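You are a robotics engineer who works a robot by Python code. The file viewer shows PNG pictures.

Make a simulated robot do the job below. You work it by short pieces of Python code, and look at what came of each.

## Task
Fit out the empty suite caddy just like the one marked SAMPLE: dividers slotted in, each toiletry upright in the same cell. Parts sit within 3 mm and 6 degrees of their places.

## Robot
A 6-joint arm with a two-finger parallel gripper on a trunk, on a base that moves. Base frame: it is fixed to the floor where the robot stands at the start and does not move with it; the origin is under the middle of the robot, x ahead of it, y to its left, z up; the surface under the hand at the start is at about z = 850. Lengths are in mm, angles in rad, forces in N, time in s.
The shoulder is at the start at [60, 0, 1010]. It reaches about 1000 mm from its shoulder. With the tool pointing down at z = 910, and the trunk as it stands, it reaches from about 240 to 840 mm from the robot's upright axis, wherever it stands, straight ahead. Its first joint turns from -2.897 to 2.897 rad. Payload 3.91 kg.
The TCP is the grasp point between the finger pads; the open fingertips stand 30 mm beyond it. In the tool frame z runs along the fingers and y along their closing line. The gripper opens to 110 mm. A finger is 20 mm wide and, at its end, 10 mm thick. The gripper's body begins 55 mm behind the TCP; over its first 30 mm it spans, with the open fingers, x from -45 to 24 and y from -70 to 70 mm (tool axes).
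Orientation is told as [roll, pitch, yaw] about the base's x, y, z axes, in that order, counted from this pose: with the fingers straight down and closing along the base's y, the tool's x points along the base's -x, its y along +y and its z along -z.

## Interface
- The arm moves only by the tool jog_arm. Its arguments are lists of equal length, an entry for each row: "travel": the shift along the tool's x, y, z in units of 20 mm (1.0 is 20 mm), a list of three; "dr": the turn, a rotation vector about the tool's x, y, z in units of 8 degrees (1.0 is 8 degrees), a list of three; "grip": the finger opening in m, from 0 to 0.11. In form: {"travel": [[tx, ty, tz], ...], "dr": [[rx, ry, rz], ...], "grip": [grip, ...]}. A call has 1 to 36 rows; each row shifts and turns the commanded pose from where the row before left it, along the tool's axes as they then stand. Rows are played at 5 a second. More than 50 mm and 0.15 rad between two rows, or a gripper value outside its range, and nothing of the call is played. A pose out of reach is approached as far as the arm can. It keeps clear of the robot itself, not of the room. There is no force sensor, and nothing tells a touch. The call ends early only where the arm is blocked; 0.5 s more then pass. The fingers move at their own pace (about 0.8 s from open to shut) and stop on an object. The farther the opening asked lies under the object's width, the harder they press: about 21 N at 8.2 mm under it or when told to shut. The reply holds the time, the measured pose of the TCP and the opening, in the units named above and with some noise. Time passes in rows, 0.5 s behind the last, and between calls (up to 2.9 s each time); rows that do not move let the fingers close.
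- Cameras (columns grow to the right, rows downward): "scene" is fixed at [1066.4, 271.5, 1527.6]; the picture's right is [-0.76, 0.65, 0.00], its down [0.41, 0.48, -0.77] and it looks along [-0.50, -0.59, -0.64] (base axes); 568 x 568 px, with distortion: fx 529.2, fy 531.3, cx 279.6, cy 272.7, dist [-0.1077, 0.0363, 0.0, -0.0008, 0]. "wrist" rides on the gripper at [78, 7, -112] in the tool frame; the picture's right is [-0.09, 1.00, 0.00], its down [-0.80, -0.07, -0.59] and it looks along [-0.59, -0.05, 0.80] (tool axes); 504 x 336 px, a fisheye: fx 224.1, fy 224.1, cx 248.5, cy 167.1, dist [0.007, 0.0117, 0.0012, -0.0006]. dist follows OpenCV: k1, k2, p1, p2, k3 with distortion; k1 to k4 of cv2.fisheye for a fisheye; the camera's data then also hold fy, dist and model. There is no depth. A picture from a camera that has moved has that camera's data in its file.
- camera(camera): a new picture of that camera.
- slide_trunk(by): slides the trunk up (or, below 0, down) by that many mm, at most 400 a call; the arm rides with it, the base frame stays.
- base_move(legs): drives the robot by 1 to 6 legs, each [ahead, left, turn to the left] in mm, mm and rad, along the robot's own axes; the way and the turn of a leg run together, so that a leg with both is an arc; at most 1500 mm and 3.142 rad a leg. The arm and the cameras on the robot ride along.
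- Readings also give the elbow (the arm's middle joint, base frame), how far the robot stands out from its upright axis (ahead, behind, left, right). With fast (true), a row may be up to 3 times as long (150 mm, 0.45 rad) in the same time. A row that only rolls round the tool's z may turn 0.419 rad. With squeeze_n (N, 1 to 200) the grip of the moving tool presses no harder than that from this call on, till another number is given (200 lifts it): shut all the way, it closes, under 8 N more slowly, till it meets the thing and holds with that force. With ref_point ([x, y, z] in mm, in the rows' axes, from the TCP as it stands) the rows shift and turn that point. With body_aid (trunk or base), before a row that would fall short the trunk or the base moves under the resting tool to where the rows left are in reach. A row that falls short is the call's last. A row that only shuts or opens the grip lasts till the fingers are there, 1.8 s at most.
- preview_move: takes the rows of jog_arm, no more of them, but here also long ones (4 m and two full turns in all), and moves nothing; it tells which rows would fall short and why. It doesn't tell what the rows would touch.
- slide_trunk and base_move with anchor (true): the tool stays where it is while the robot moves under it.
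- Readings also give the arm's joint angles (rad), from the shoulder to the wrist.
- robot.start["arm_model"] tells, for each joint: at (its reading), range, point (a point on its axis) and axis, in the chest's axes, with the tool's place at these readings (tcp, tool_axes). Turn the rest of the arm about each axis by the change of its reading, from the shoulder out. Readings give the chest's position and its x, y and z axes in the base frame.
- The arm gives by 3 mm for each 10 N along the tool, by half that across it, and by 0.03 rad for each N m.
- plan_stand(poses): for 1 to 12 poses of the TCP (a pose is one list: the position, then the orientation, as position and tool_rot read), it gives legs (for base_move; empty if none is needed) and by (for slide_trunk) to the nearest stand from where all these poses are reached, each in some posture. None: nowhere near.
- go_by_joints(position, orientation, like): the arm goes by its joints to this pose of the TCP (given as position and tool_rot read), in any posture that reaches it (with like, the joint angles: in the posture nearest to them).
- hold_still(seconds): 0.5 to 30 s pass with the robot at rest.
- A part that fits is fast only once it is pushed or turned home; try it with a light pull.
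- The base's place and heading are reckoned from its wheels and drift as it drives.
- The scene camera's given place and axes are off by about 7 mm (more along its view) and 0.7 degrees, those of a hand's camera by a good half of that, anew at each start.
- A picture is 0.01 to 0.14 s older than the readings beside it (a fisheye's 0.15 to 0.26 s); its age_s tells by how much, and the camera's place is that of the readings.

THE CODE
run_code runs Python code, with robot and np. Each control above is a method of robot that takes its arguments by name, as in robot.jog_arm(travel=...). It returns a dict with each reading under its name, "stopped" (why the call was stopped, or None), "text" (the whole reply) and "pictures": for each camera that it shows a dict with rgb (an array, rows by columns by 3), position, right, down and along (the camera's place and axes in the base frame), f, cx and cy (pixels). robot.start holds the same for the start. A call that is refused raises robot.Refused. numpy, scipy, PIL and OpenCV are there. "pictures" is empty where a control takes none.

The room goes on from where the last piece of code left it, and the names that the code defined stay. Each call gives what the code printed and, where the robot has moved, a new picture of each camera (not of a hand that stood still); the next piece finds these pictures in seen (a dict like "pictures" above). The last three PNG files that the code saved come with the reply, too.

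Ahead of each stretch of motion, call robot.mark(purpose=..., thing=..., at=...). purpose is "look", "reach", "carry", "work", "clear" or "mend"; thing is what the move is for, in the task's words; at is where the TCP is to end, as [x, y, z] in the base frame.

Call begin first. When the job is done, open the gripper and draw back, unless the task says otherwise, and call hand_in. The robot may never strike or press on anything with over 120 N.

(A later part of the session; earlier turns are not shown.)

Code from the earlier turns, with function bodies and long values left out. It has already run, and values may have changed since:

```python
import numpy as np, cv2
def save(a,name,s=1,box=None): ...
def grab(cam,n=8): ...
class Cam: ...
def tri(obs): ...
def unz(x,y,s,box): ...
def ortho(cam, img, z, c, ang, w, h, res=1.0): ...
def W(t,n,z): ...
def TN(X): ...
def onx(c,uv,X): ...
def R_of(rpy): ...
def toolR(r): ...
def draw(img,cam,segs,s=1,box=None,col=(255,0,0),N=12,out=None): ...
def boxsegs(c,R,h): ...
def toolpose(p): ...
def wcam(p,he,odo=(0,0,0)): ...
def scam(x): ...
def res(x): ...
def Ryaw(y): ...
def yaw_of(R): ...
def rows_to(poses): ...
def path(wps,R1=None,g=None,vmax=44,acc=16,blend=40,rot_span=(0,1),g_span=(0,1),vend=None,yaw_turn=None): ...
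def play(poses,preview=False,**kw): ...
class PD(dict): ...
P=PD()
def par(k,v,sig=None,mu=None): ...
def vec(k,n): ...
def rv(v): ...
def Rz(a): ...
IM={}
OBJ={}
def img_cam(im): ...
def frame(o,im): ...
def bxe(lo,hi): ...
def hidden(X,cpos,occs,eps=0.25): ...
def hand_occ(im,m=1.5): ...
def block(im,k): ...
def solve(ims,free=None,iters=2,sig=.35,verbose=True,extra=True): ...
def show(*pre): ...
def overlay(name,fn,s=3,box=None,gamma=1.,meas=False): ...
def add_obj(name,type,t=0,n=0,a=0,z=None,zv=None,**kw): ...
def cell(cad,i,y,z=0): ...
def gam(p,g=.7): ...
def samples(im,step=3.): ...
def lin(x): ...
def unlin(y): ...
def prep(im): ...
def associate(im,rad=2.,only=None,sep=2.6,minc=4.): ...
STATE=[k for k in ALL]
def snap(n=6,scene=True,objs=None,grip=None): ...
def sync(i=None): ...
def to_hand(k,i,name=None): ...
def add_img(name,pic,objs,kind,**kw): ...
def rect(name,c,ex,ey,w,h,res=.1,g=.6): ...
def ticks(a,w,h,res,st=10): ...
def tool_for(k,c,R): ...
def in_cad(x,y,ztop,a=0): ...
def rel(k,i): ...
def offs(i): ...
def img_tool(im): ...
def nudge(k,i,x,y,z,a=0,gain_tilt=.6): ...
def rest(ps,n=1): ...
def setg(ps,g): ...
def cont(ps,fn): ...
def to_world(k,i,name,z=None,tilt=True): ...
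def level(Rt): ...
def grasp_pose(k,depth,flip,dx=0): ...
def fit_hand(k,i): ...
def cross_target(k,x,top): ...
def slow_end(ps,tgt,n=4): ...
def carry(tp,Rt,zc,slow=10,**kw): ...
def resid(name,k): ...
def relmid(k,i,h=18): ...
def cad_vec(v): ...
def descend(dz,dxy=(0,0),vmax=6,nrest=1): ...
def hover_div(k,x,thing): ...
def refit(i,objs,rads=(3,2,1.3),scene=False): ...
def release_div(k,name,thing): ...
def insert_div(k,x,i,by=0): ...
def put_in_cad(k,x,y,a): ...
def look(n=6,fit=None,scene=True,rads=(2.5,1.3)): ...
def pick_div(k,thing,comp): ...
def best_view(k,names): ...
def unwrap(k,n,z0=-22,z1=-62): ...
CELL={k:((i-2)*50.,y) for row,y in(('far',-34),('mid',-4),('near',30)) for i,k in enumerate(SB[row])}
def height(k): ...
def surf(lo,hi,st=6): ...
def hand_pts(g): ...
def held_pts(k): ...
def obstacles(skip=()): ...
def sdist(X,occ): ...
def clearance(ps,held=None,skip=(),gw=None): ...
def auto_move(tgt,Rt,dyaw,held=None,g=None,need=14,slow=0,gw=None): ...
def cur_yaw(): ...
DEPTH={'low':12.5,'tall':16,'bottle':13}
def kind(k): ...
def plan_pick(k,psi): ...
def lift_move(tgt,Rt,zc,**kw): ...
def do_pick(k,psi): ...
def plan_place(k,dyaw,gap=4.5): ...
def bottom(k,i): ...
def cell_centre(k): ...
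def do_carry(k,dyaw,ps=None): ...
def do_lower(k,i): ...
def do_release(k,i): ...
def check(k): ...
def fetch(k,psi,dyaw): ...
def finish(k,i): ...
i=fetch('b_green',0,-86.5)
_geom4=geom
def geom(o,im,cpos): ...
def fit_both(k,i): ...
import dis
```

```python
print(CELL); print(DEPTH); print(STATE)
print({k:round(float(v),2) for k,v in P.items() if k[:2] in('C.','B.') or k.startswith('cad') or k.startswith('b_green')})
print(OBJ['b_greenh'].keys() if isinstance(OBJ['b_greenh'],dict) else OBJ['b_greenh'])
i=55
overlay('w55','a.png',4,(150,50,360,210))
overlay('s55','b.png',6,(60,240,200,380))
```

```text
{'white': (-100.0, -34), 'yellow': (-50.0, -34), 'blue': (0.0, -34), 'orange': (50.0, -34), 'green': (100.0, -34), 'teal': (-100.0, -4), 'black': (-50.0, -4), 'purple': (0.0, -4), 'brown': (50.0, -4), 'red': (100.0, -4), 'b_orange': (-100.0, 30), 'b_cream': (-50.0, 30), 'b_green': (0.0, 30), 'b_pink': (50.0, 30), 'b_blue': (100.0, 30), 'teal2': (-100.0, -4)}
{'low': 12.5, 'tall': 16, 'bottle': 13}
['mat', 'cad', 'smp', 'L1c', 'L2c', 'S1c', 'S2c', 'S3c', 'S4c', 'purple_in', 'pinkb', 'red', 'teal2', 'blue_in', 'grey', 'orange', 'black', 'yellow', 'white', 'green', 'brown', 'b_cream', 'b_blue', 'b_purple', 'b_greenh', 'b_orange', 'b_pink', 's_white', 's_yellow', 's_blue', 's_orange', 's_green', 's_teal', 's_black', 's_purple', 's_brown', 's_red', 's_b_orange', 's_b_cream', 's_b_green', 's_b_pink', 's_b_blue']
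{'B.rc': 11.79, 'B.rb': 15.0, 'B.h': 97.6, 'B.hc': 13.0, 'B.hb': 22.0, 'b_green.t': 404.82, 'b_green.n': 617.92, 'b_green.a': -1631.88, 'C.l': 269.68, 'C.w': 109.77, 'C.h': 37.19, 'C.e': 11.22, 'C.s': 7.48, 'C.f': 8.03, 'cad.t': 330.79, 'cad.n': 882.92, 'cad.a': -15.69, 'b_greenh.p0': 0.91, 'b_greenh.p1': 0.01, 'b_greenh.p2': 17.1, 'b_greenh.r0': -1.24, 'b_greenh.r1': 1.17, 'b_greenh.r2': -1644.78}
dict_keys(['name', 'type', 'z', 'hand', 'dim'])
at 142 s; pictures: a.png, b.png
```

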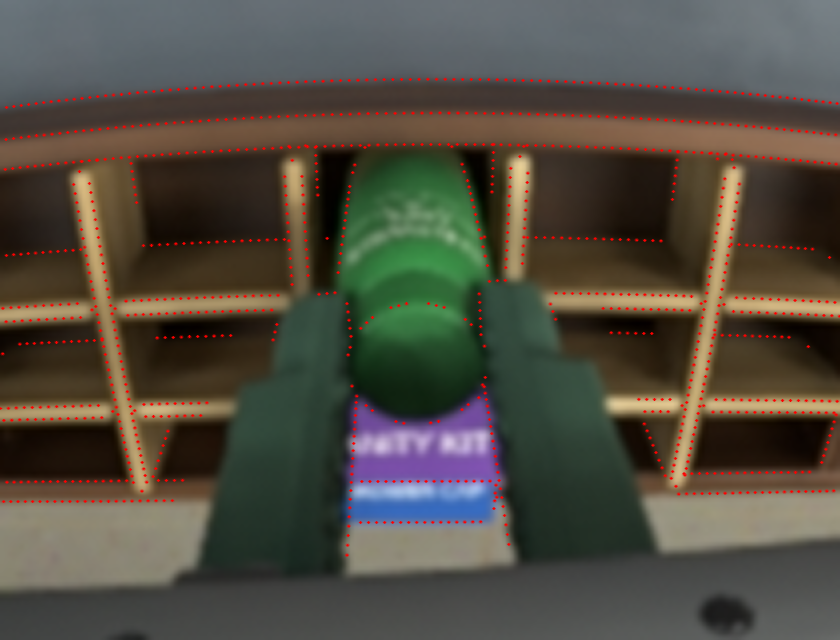

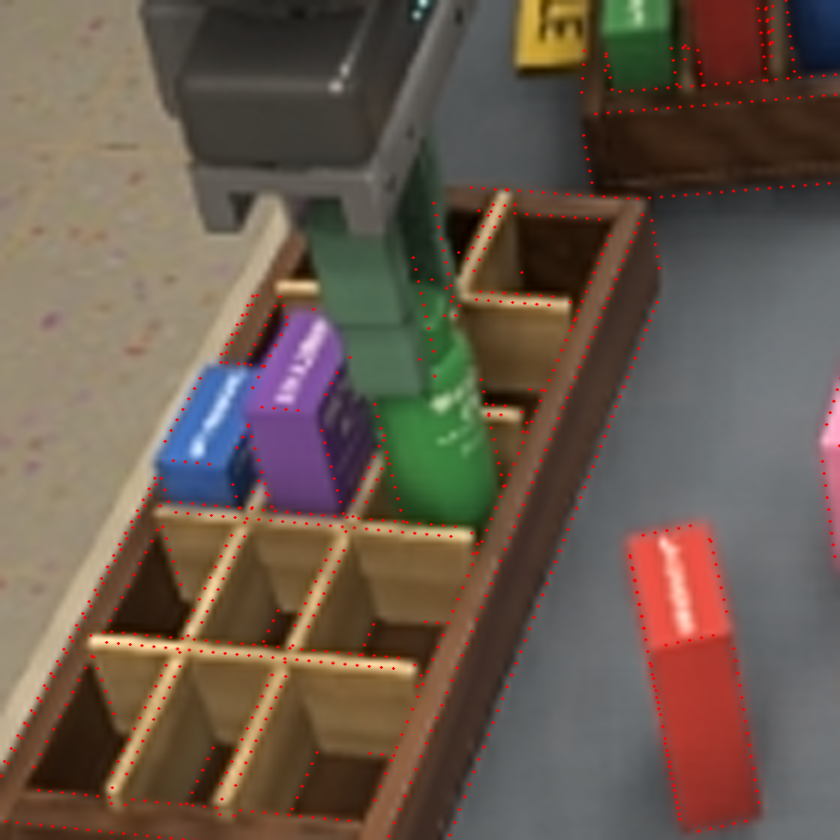

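```python
i=do_release('b_green',55)
save(gam(IM['s%d'%i]['pic'],0.8),'c.png',4,(20,200,340,500))
```

```text
t 142.5 rows 1 tnz [331.54 853.92 978.5 ] err [ 0.44  0.78 -1.82] rot err mrad [-2.    0.11 -3.72] grip 31.7 trunk [-533.0, 7.0] q [1.48, 1.157, 0.0, 0.707, 0.0, 1.274, 0.035]
pic 56 tool [331.81 853.25 980.19] yaw -1517.5 err [ 0.71  0.11 -0.13] [-3.68  0.13 -3.  ]
{'w56': (1255, 0.39)}
 true tool [331.15 853.16 979.89] true-cmd [ 0.05  0.02 -0.43] [-3.17  1.88 -2.46]
PLACED b_green [-0.19  0.18] 179.9
at 143 s; pictures: scene, wrist, c.png
```

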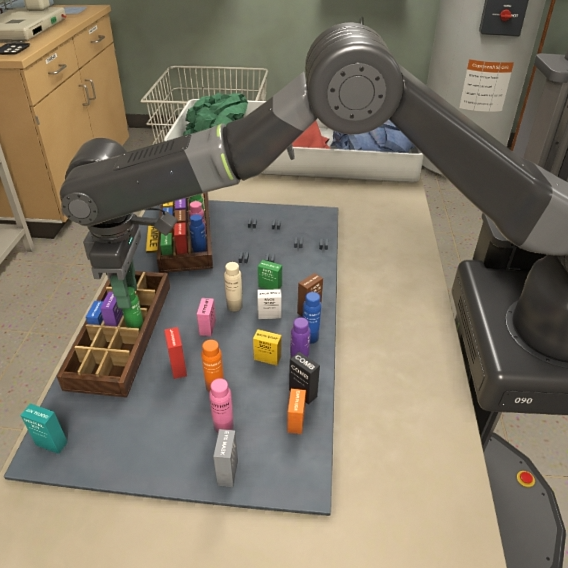

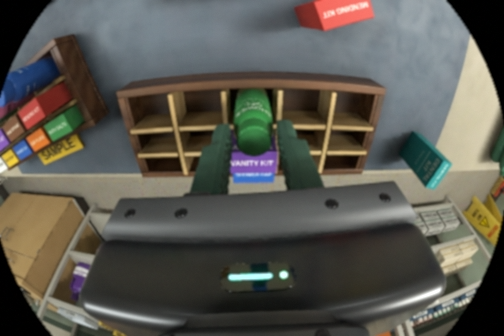

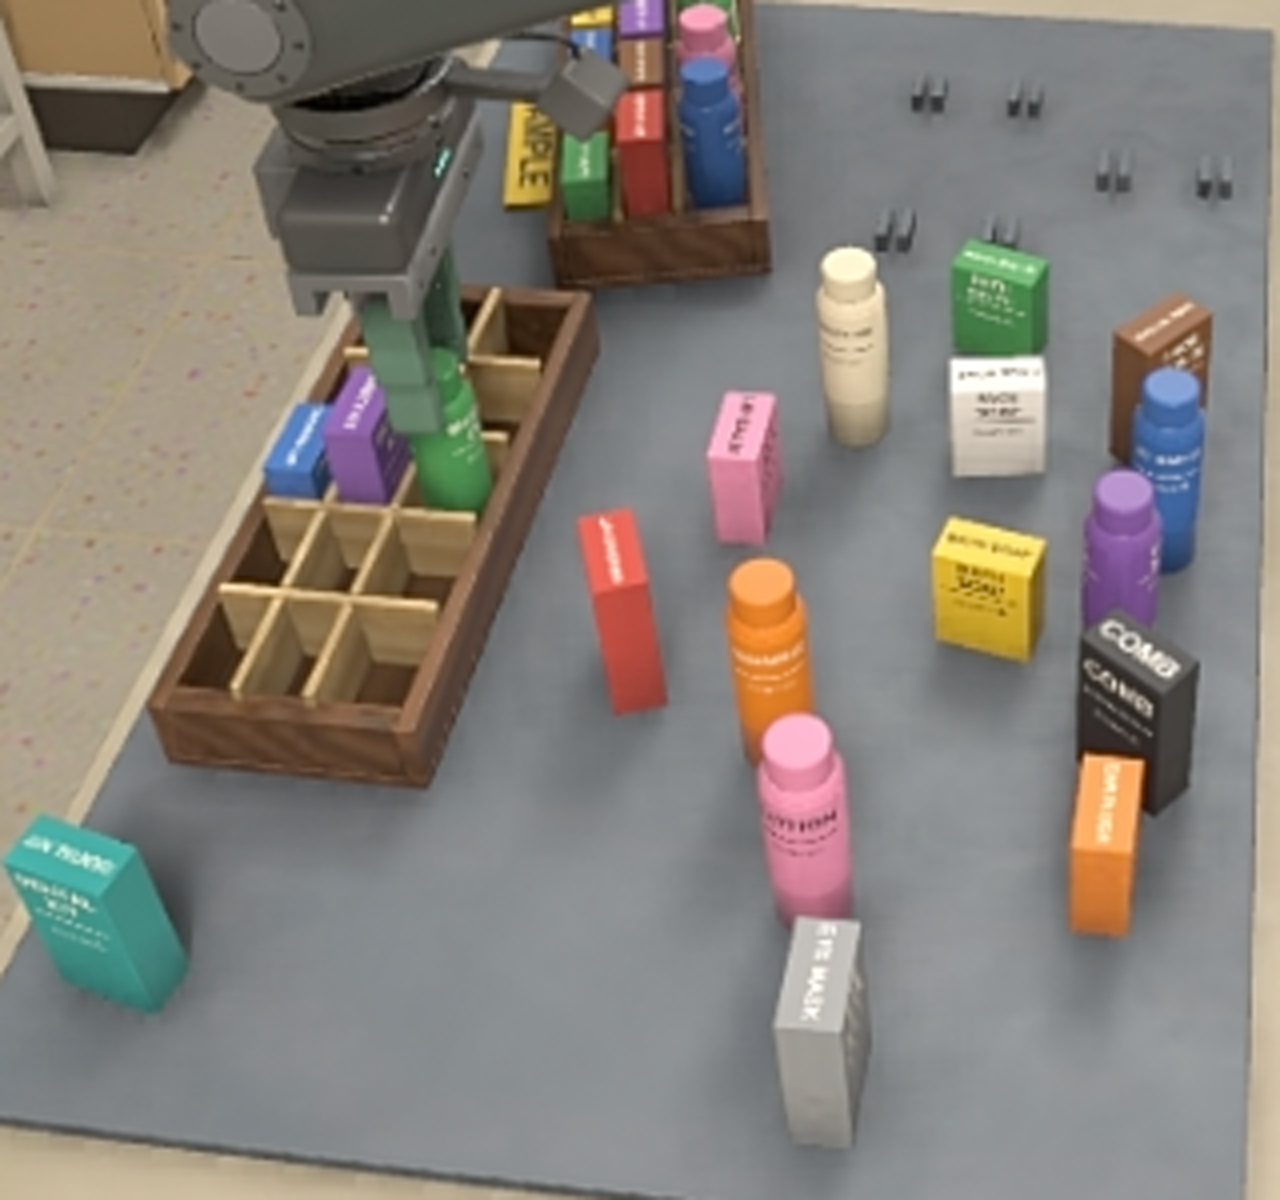

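```python
def finish(k,i):
    i,ok=do_lower(k,i)
    b=bottom(k,i)[0]
    assert ok or b[2]<-26.0
    i=do_release(k,i)
    save(gam(IM['s%d'%i]['pic'],0.8),'c.png',4,(20,200,340,500))
    return i
i=fetch('white',-82,82)
```

```text
check white shift [ 0.54 -0.15 -4.29] good 0.9 39 True
arch 1017 0.55 rows 12 clear ((np.float64(14.6), 'b_green_in', [329.0, 847.0, 1007.0]), (np.float64(4.1), 'b_green_in'))
t 146.0 rows 14 tnz [254.72 624.97 926.8 ] err [ 0.48  0.6  -0.82] rot err mrad [ 0.7   4.95 -0.33] grip 21.3 trunk [-533.0, 7.0] q [1.599, 0.845, 0.0, 1.599, 0.005, 0.696, -0.176]
pic 57 tool [255.23 626.03 927.69] yaw -1431.6 err [0.99 1.65 0.07] [-0.94  4.2  -1.69]
 true-cmd [ 0.85 -0.58 -0.8 ] [0.28 3.1  0.15]
{'w57': (695, 0.37)}
whiteh.p0=-0.38(0.22) whiteh.p1=0.31(0.11) whiteh.p2=17.36(0.41) whiteh.r0=-8.22(4.97) whiteh.r1=4.59(4.40) whiteh.r2=4.31(6.24)
arch 1048 0.55 rows 20 clear ((np.float64(14.7), 'b_cream', [252.0, 646.0, 1032.0]), (np.float64(30.1), 'b_cream'))
t 150.5 rows 22 tnz [229.34 916.28 975.2 ] err [-0.54  0.63 -0.17] rot err mrad [ 2.03 -1.97  2.81] grip 21.2 trunk [-533.0, 7.0] q [1.616, 1.403, 0.0, 0.19, -0.002, 1.546, -1.606]
pic 58 tool [231.27 916.5  975.87] yaw -13.4 err [1.39 0.85 0.49] [ 0.13 -0.42  4.64]
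{'w58': (697, 0.27)}
 true tool [229.97 916.48 974.44] true-cmd [ 0.09  0.83 -0.93] [0.43 0.49 3.91]
whiteh.p0=-0.92(0.19) whiteh.p1=0.33(0.09) whiteh.p2=18.12(0.33) whiteh.r0=-14.14(4.00) whiteh.r1=2.89(2.69) whiteh.r2=6.08(5.61)
bottom [-99.47 -35.51  10.22] tilt [ 2.3 13.7] yaw 0.44 cell [-100.11  -34.01]
at 151 s; pictures: scene, wrist, b.png, a.png
```

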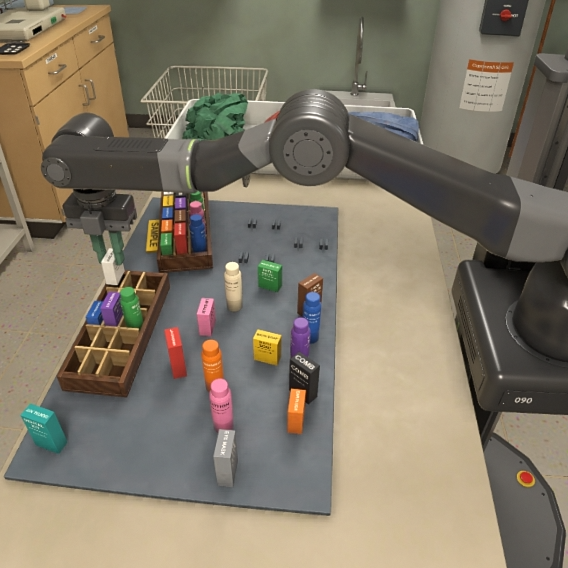

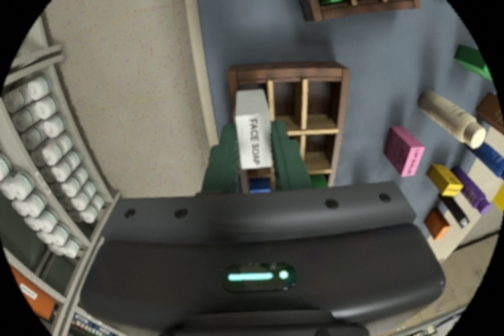

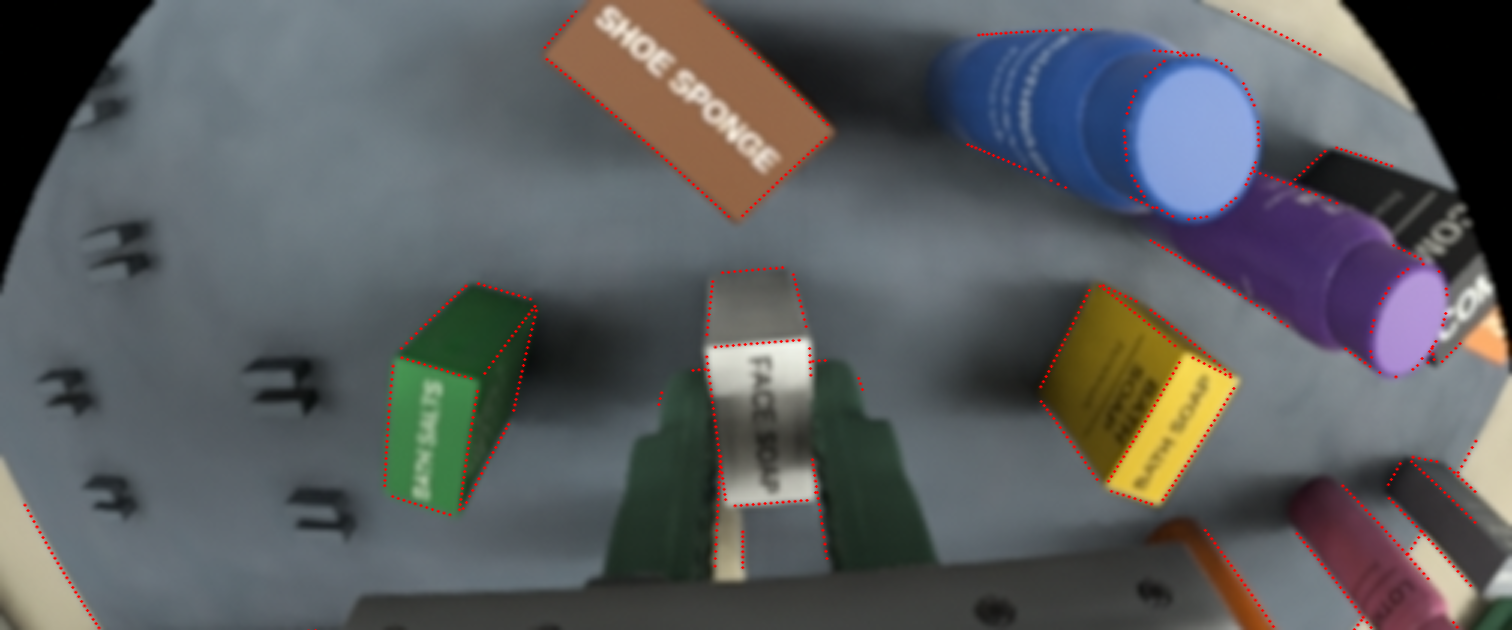

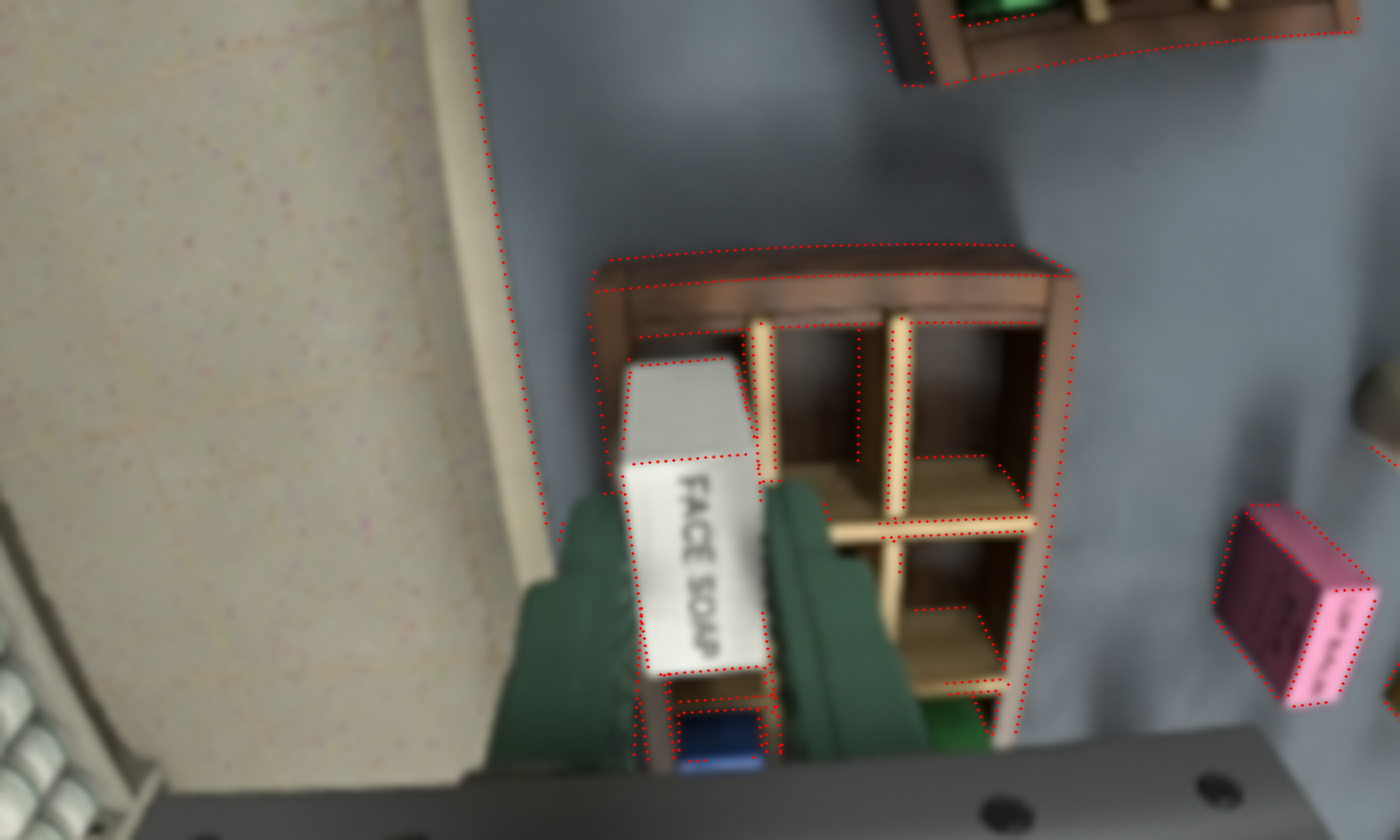

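```python
P['whiteh.r0']=-2.0
print(bottom('white',i))
try:
    fit_both('white',i)
except Exception as e: print(e)
print(bottom('white',i), {k:round(float(v),2) for k,v in P.items() if k.startswith('whiteh')})
overlay('s%d'%i,'b.png',8,(70,220,170,330))
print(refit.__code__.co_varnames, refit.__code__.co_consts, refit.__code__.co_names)
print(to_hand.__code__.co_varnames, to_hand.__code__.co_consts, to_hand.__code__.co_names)
```

```text
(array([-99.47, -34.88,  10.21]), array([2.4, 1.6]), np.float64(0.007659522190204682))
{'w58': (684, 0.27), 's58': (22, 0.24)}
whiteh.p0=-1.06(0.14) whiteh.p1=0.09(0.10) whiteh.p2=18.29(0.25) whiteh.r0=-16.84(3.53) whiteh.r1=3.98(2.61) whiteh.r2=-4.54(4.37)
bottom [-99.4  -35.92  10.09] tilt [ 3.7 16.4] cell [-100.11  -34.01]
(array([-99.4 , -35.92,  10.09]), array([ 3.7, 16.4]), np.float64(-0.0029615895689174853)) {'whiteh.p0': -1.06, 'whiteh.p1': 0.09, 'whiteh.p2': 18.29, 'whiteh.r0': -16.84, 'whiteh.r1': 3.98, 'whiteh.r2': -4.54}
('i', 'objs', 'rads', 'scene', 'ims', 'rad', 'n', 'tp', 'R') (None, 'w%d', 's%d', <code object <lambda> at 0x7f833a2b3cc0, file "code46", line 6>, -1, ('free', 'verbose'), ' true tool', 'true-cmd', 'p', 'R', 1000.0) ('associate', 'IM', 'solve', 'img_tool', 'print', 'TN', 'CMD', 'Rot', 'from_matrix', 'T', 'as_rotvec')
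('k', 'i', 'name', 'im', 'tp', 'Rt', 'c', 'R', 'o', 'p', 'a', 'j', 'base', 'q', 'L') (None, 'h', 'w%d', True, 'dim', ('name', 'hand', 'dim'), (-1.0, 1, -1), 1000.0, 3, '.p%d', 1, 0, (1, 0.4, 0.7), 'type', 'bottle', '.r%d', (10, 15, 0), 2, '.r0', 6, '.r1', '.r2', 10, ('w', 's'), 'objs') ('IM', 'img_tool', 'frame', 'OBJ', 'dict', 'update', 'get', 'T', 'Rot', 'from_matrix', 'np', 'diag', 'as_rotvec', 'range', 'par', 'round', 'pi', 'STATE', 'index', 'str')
at 151 s; pictures: b.png
```

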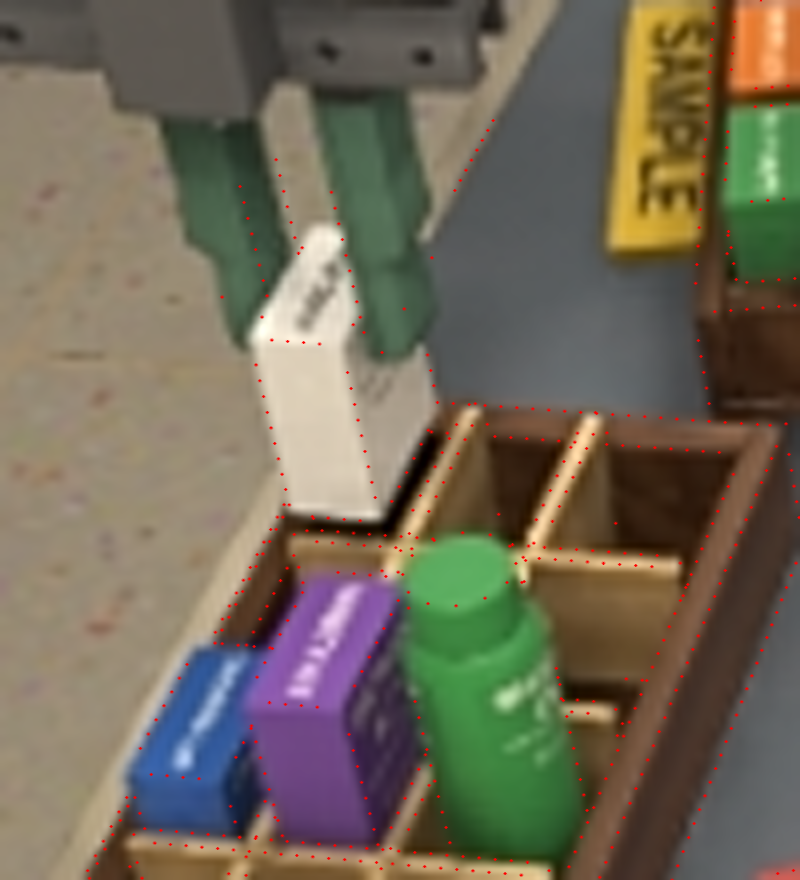

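```python
P['whiteh.r0']=-10.0
i=finish('white',i)
```

```text
corr [-0.62  1.26] down 40.0
t 152.4 rows 9 tnz [229.44 913.87 935.8 ] err [ 0.15 -0.51  0.45] rot err mrad [ 2.03 -1.97  2.81] grip 21.2 trunk [-533.0, 7.0] q [1.618, 1.433, 0.0, 0.237, -0.002, 1.47, -1.607]
pic 59 tool [229.73 914.16 933.98] yaw -15.3 err [ 0.45 -0.22 -1.37] [-0.7  -0.37  2.7 ]
{'w59': (618, 0.29)}
 true tool [229.26 914.05 936.34] true-cmd [-0.03 -0.33  0.99] [-0.19  1.19  3.53]
bottom [-100.32  -32.61  -27.69] tilt [1.7 4.8] yaw 0.37
t 153.2 rows 1 tnz [229.93 913.93 935.7 ] err [ 0.65 -0.45  0.35] rot err mrad [ 2.03 -1.97  2.81] grip 30.4 trunk [-533.0, 7.0] q [1.618, 1.433, 0.0, 0.241, -0.002, 1.466, -1.607]
pic 60 tool [230.15 913.8  933.67] yaw -14.8 err [ 0.86 -0.58 -1.68] [-0.43 -0.41  3.22]
{'w60': (622, 0.3)}
 true tool [229.41 913.5  934.54] true-cmd [ 0.12 -0.88 -0.8 ] [-0.82  1.22  3.99]
PLACED white [-0.48  0.91] -0.3
at 153 s; pictures: scene, wrist, c.png
```

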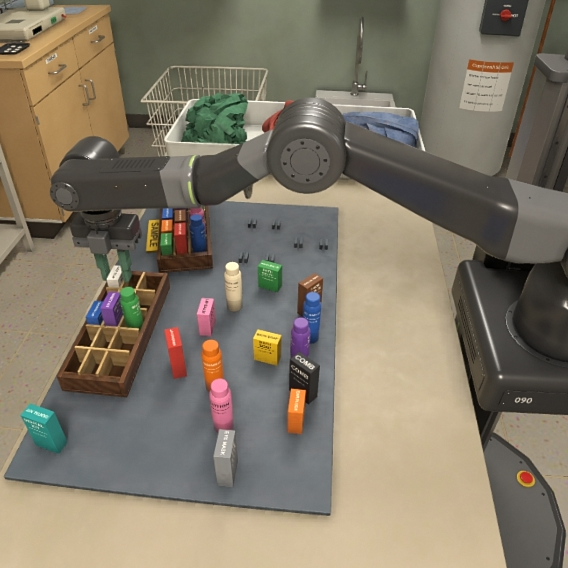

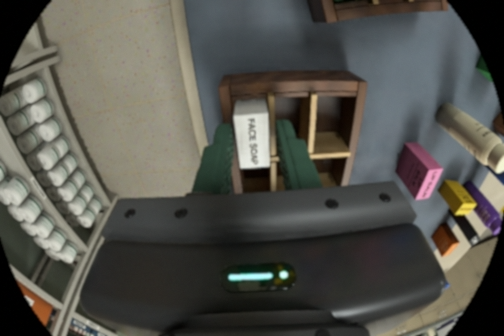

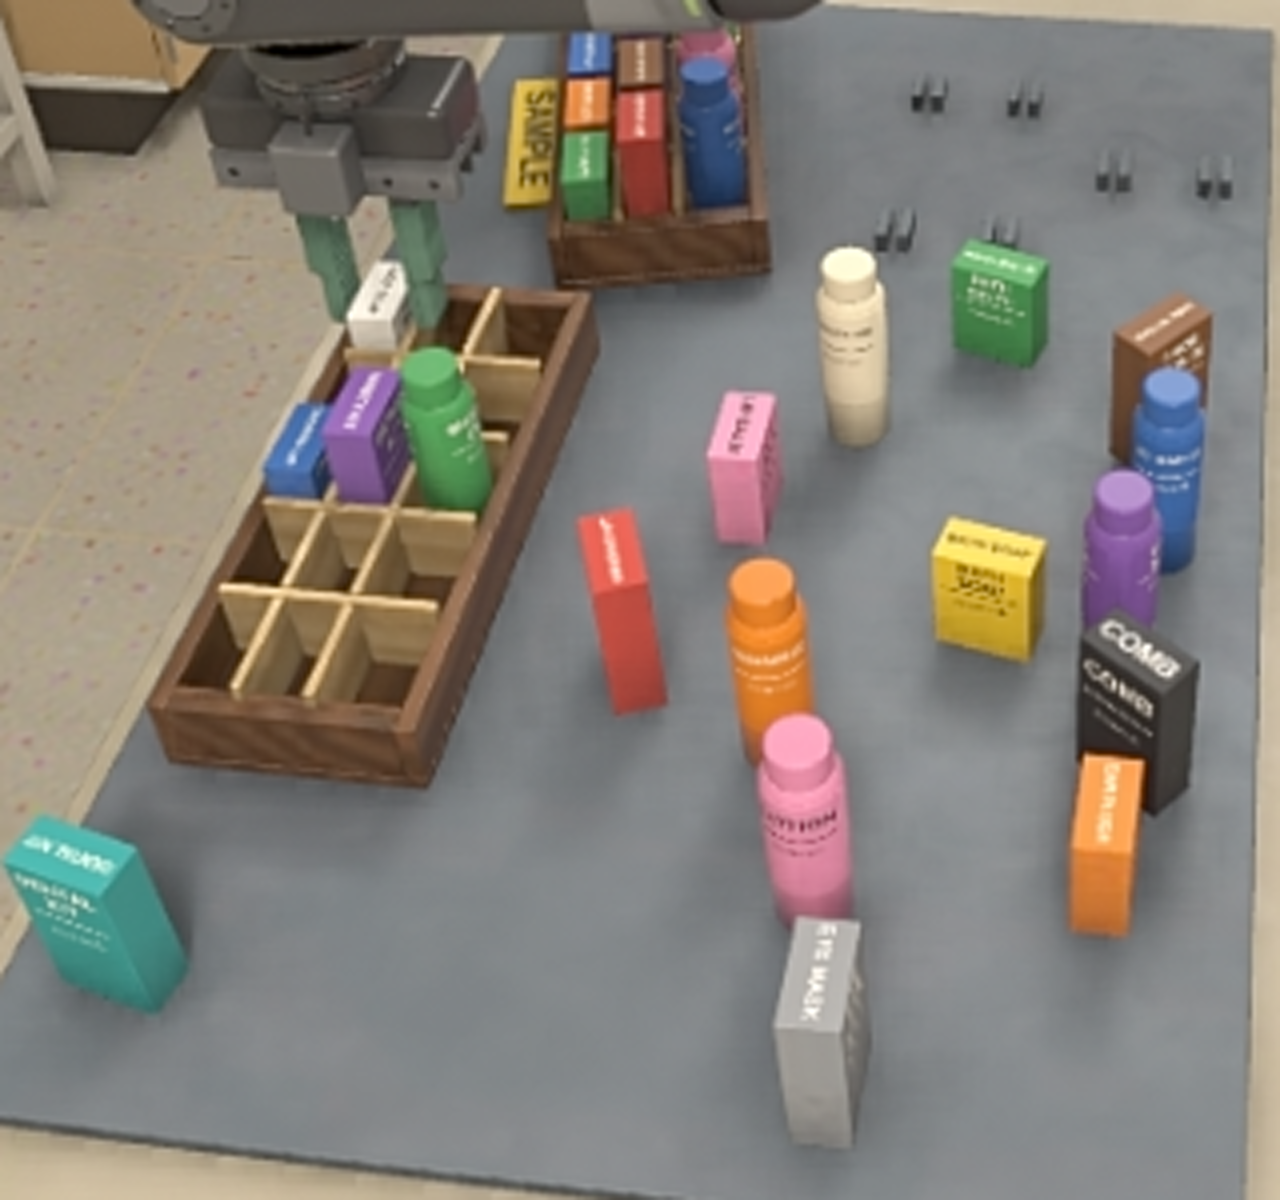

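```python
i=fetch('yellow',77,-77)
```

```text
check yellow shift [  0.15  -0.45 -20.26] good 0.8 45 True
arch 972 0.55 rows 15 clear ((np.float64(16.3), 'white_in', [233.0, 907.0, 963.0]), (np.float64(4.0), 'white_in'))
t 157.2 rows 17 tnz [359.78 619.07 927.2 ] err [-1.23  1.27 -0.42] rot err mrad [ 2.38 -1.53  6.31] grip 21.1 trunk [-533.0, 7.0] q [1.374, 0.831, 0.0, 1.637, -0.003, 0.675, -2.737]
pic 61 tool [361.5  618.75 926.42] yaw 1360.5 err [ 0.5   0.95 -1.21] [ 3.55 -2.09  6.05]
 true-cmd [ 0.25  1.76 -0.97] [5.48 0.22 6.52]
{'w61': (425, 0.31)}
yellowh.p0=-1.99(0.19) yellowh.p1=0.08(0.14) yellowh.p2=17.98(0.35) yellowh.r0=6.99(4.29) yellowh.r1=4.82(2.96) yellowh.r2=-6.12(6.50)
arch 1049 0.55 rows 20 clear ((np.float64(14.8), 'purple_in', [279.0, 914.0, 1021.0]), (np.float64(8.4), 'white_in'))
t 161.7 rows 22 tnz [278.21 916.26 975.5 ] err [-0.06  0.07 -0.5 ] rot err mrad [1.   0.01 8.35] grip 21.0 trunk [-533.0, 7.0] q [1.553, 1.377, 0.0, 0.246, 0.0, 1.518, -1.555]
pic 62 tool [279.45 916.74 976.3 ] yaw -3.3 err [1.18 0.55 0.31] [-0.18  2.6   8.21]
{'w62': (678, 0.31)}
 true tool [278.9  915.59 975.65] true-cmd [ 0.63 -0.6  -0.35] [-0.83  4.01  7.27]
yellowh.p0=-2.27(0.20) yellowh.p1=0.22(0.17) yellowh.p2=18.33(0.34) yellowh.r0=5.18(4.75) yellowh.r1=2.50(2.87) yellowh.r2=-6.74(8.02)
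bottom [-48.96 -33.02  11.22] tilt [-1.5 -4.4] yaw 0.27 cell [-50.55 -34.01]
at 162 s; pictures: scene, wrist, b.png, a.png
```

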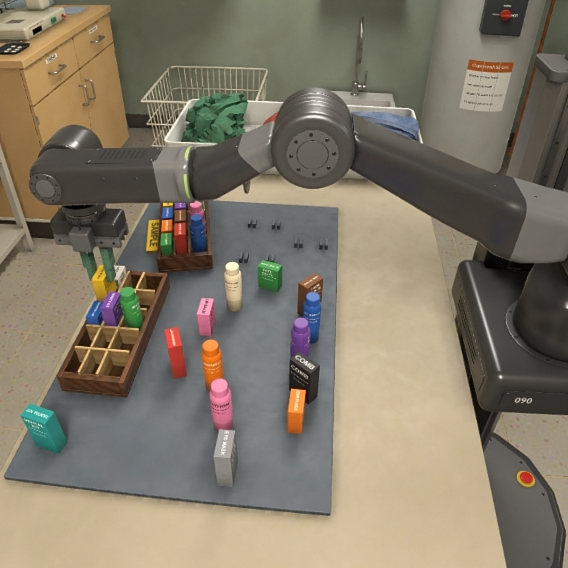

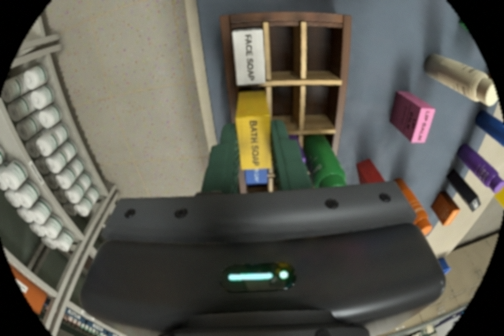

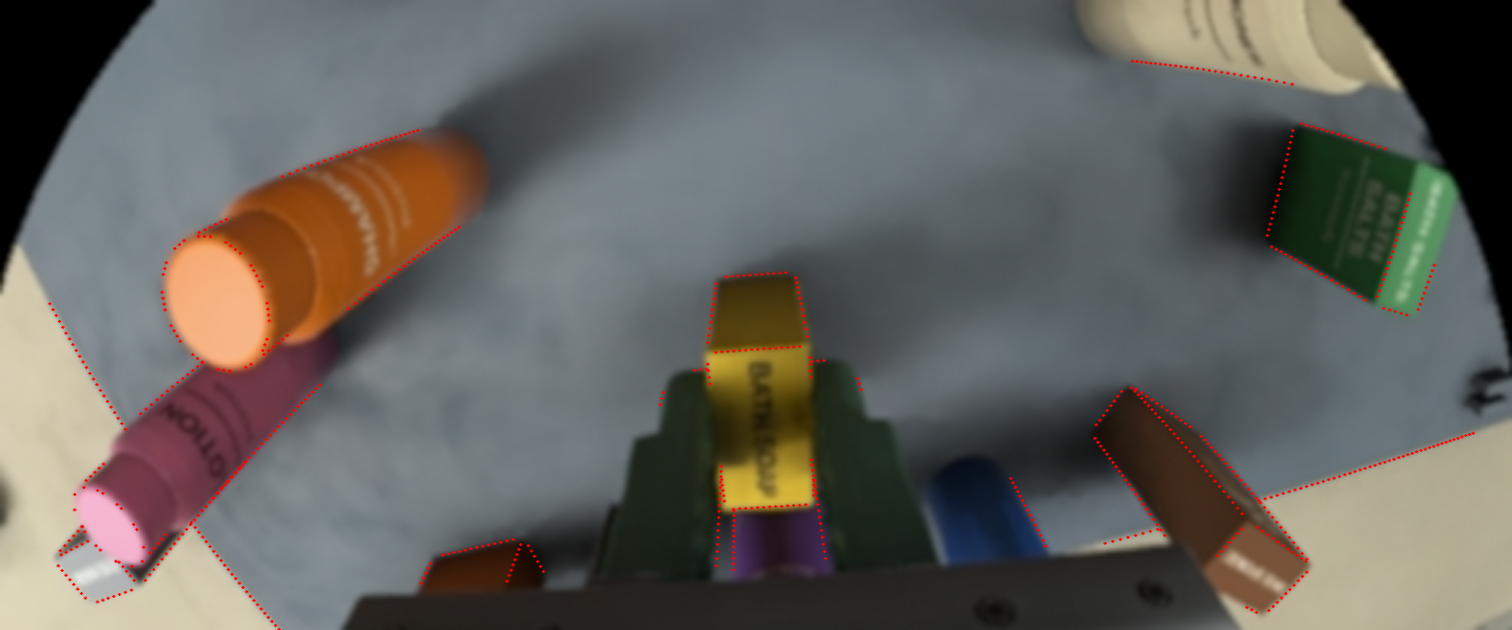

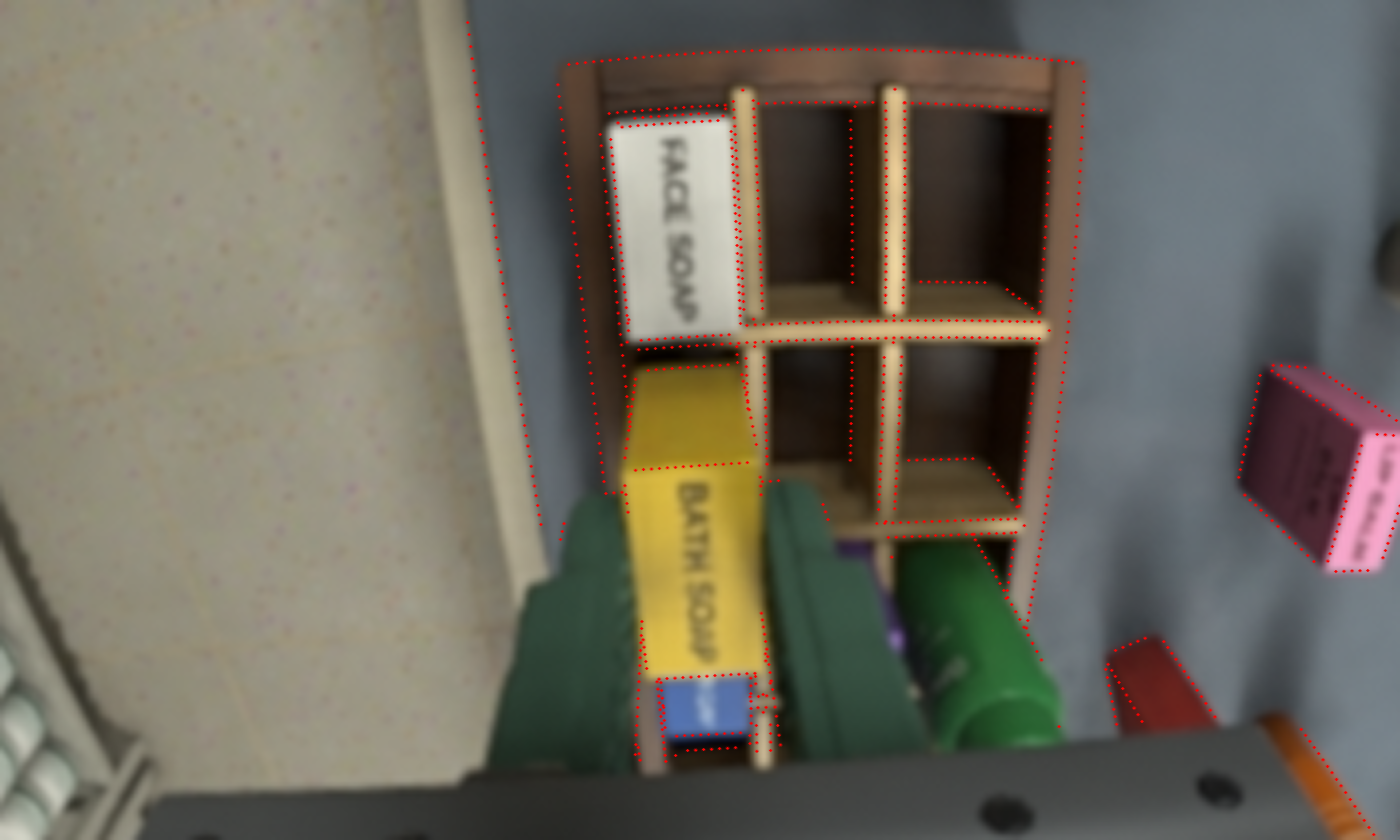

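```python
i=finish('yellow',i)
i=fetch('orange',-2,2)
```

```text
corr [-1.1  -0.77] down 40.9
t 163.6 rows 9 tnz [277.92 916.12 935.8 ] err [ 0.77 -0.82  0.7 ] rot err mrad [-1.02  1.99  2.35] grip 21.0 trunk [-533.0, 7.0] q [1.555, 1.426, 0.0, 0.253, 0.0, 1.463, -1.548]
pic 63 tool [280.14 916.21 936.34] yaw -9.0 err [ 2.98 -0.74  1.24] [-0.37  1.74  2.5 ]
{'w63': (698, 0.35)}
 true tool [278.21 917.33 935.99] true-cmd [1.05 0.38 0.89] [1.31 2.3  0.35]
bottom [-50.08 -34.89 -28.3 ] tilt [ 3.6 -2.3] yaw 0.15
t 164.4 rows 1 tnz [277.64 915.85 935.7 ] err [ 0.48 -1.1   0.6 ] rot err mrad [-1.02  1.99  2.35] grip 30.2 trunk [-533.0, 7.0] q [1.555, 1.424, 0.0, 0.257, 0.002, 1.461, -1.55]
pic 64 tool [279.8  915.95 936.25] yaw -8.4 err [ 2.64 -1.    1.15] [-0.35  1.86  3.15]
{'w64': (710, 0.35)}
 true tool [277.8  916.88 934.63] true-cmd [ 0.64 -0.07 -0.47] [0.37 3.1  0.94]
PLACED yellow [-0.45 -0.51] 1.0
check orange shift [-0.1   0.01  3.53] good 0.67 46 True
arch 1008 0.75 rows 16 clear ((np.float64(15.2), 'b_green_in', [311.0, 860.0, 1008.0]), (np.float64(3.8), 'yellow_in'))
t 168.6 rows 18 tnz [485.5  562.69 926.8 ] err [-0.36  1.19 -0.82] rot err mrad [ 3.04 -0.88  6.12] grip 21.1 trunk [-533.0, 7.0] q [1.072, 0.794, 0.0, 1.733, 0.0, 0.616, -1.035]
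pic 65 tool [487.1  561.83 927.02] yaw -38.4 err [ 1.24  0.33 -0.61] [ 1.97 -0.79  4.9 ]
 true-cmd [ 0.05  0.69 -0.5 ] [1.92 0.22 7.88]
{'w65': (384, 0.36)}
orangeh.p0=0.56(0.23) orangeh.p1=0.26(0.16) orangeh.p2=17.88(0.44) orangeh.r0=1.32(4.63) orangeh.r1=4.67(4.83) orangeh.r2=-2.87(7.57)
arch 1049 0.35 rows 19 clear ((np.float64(24.5), 'b_orange', [448.0, 689.0, 1049.0]), (np.float64(7.5), 'blue_in'))
t 173.0 rows 21 tnz [382.49 918.08 975.6 ] err [ 1.68  0.11 -0.29] rot err mrad [-0.02  2.   -0.38] grip 21.1 trunk [-533.0, 7.0] q [1.422, 1.389, 0.0, 0.222, 0.002, 1.529, -1.415]
pic 66 tool [380.85 918.71 976.22] yaw -11.6 err [0.05 0.75 0.34] [-0.33  2.84 -0.8 ]
{'w66': (778, 0.36)}
 true tool [380.62 919.25 974.99] true-cmd [-0.18  1.28 -0.89] [-1.09  5.2  -2.75]
orangeh.p0=0.27(0.26) orangeh.p1=0.31(0.09) orangeh.p2=18.47(0.44) orangeh.r0=2.85(4.65) orangeh.r1=1.51(4.51) orangeh.r2=-1.18(5.84)
bottom [ 50.41 -35.16  10.41] tilt [-3.7 -1.8] yaw 0.05 cell [ 49.57 -34.01]
at 173 s; pictures: scene, wrist, c.png, b.png, a.png
```

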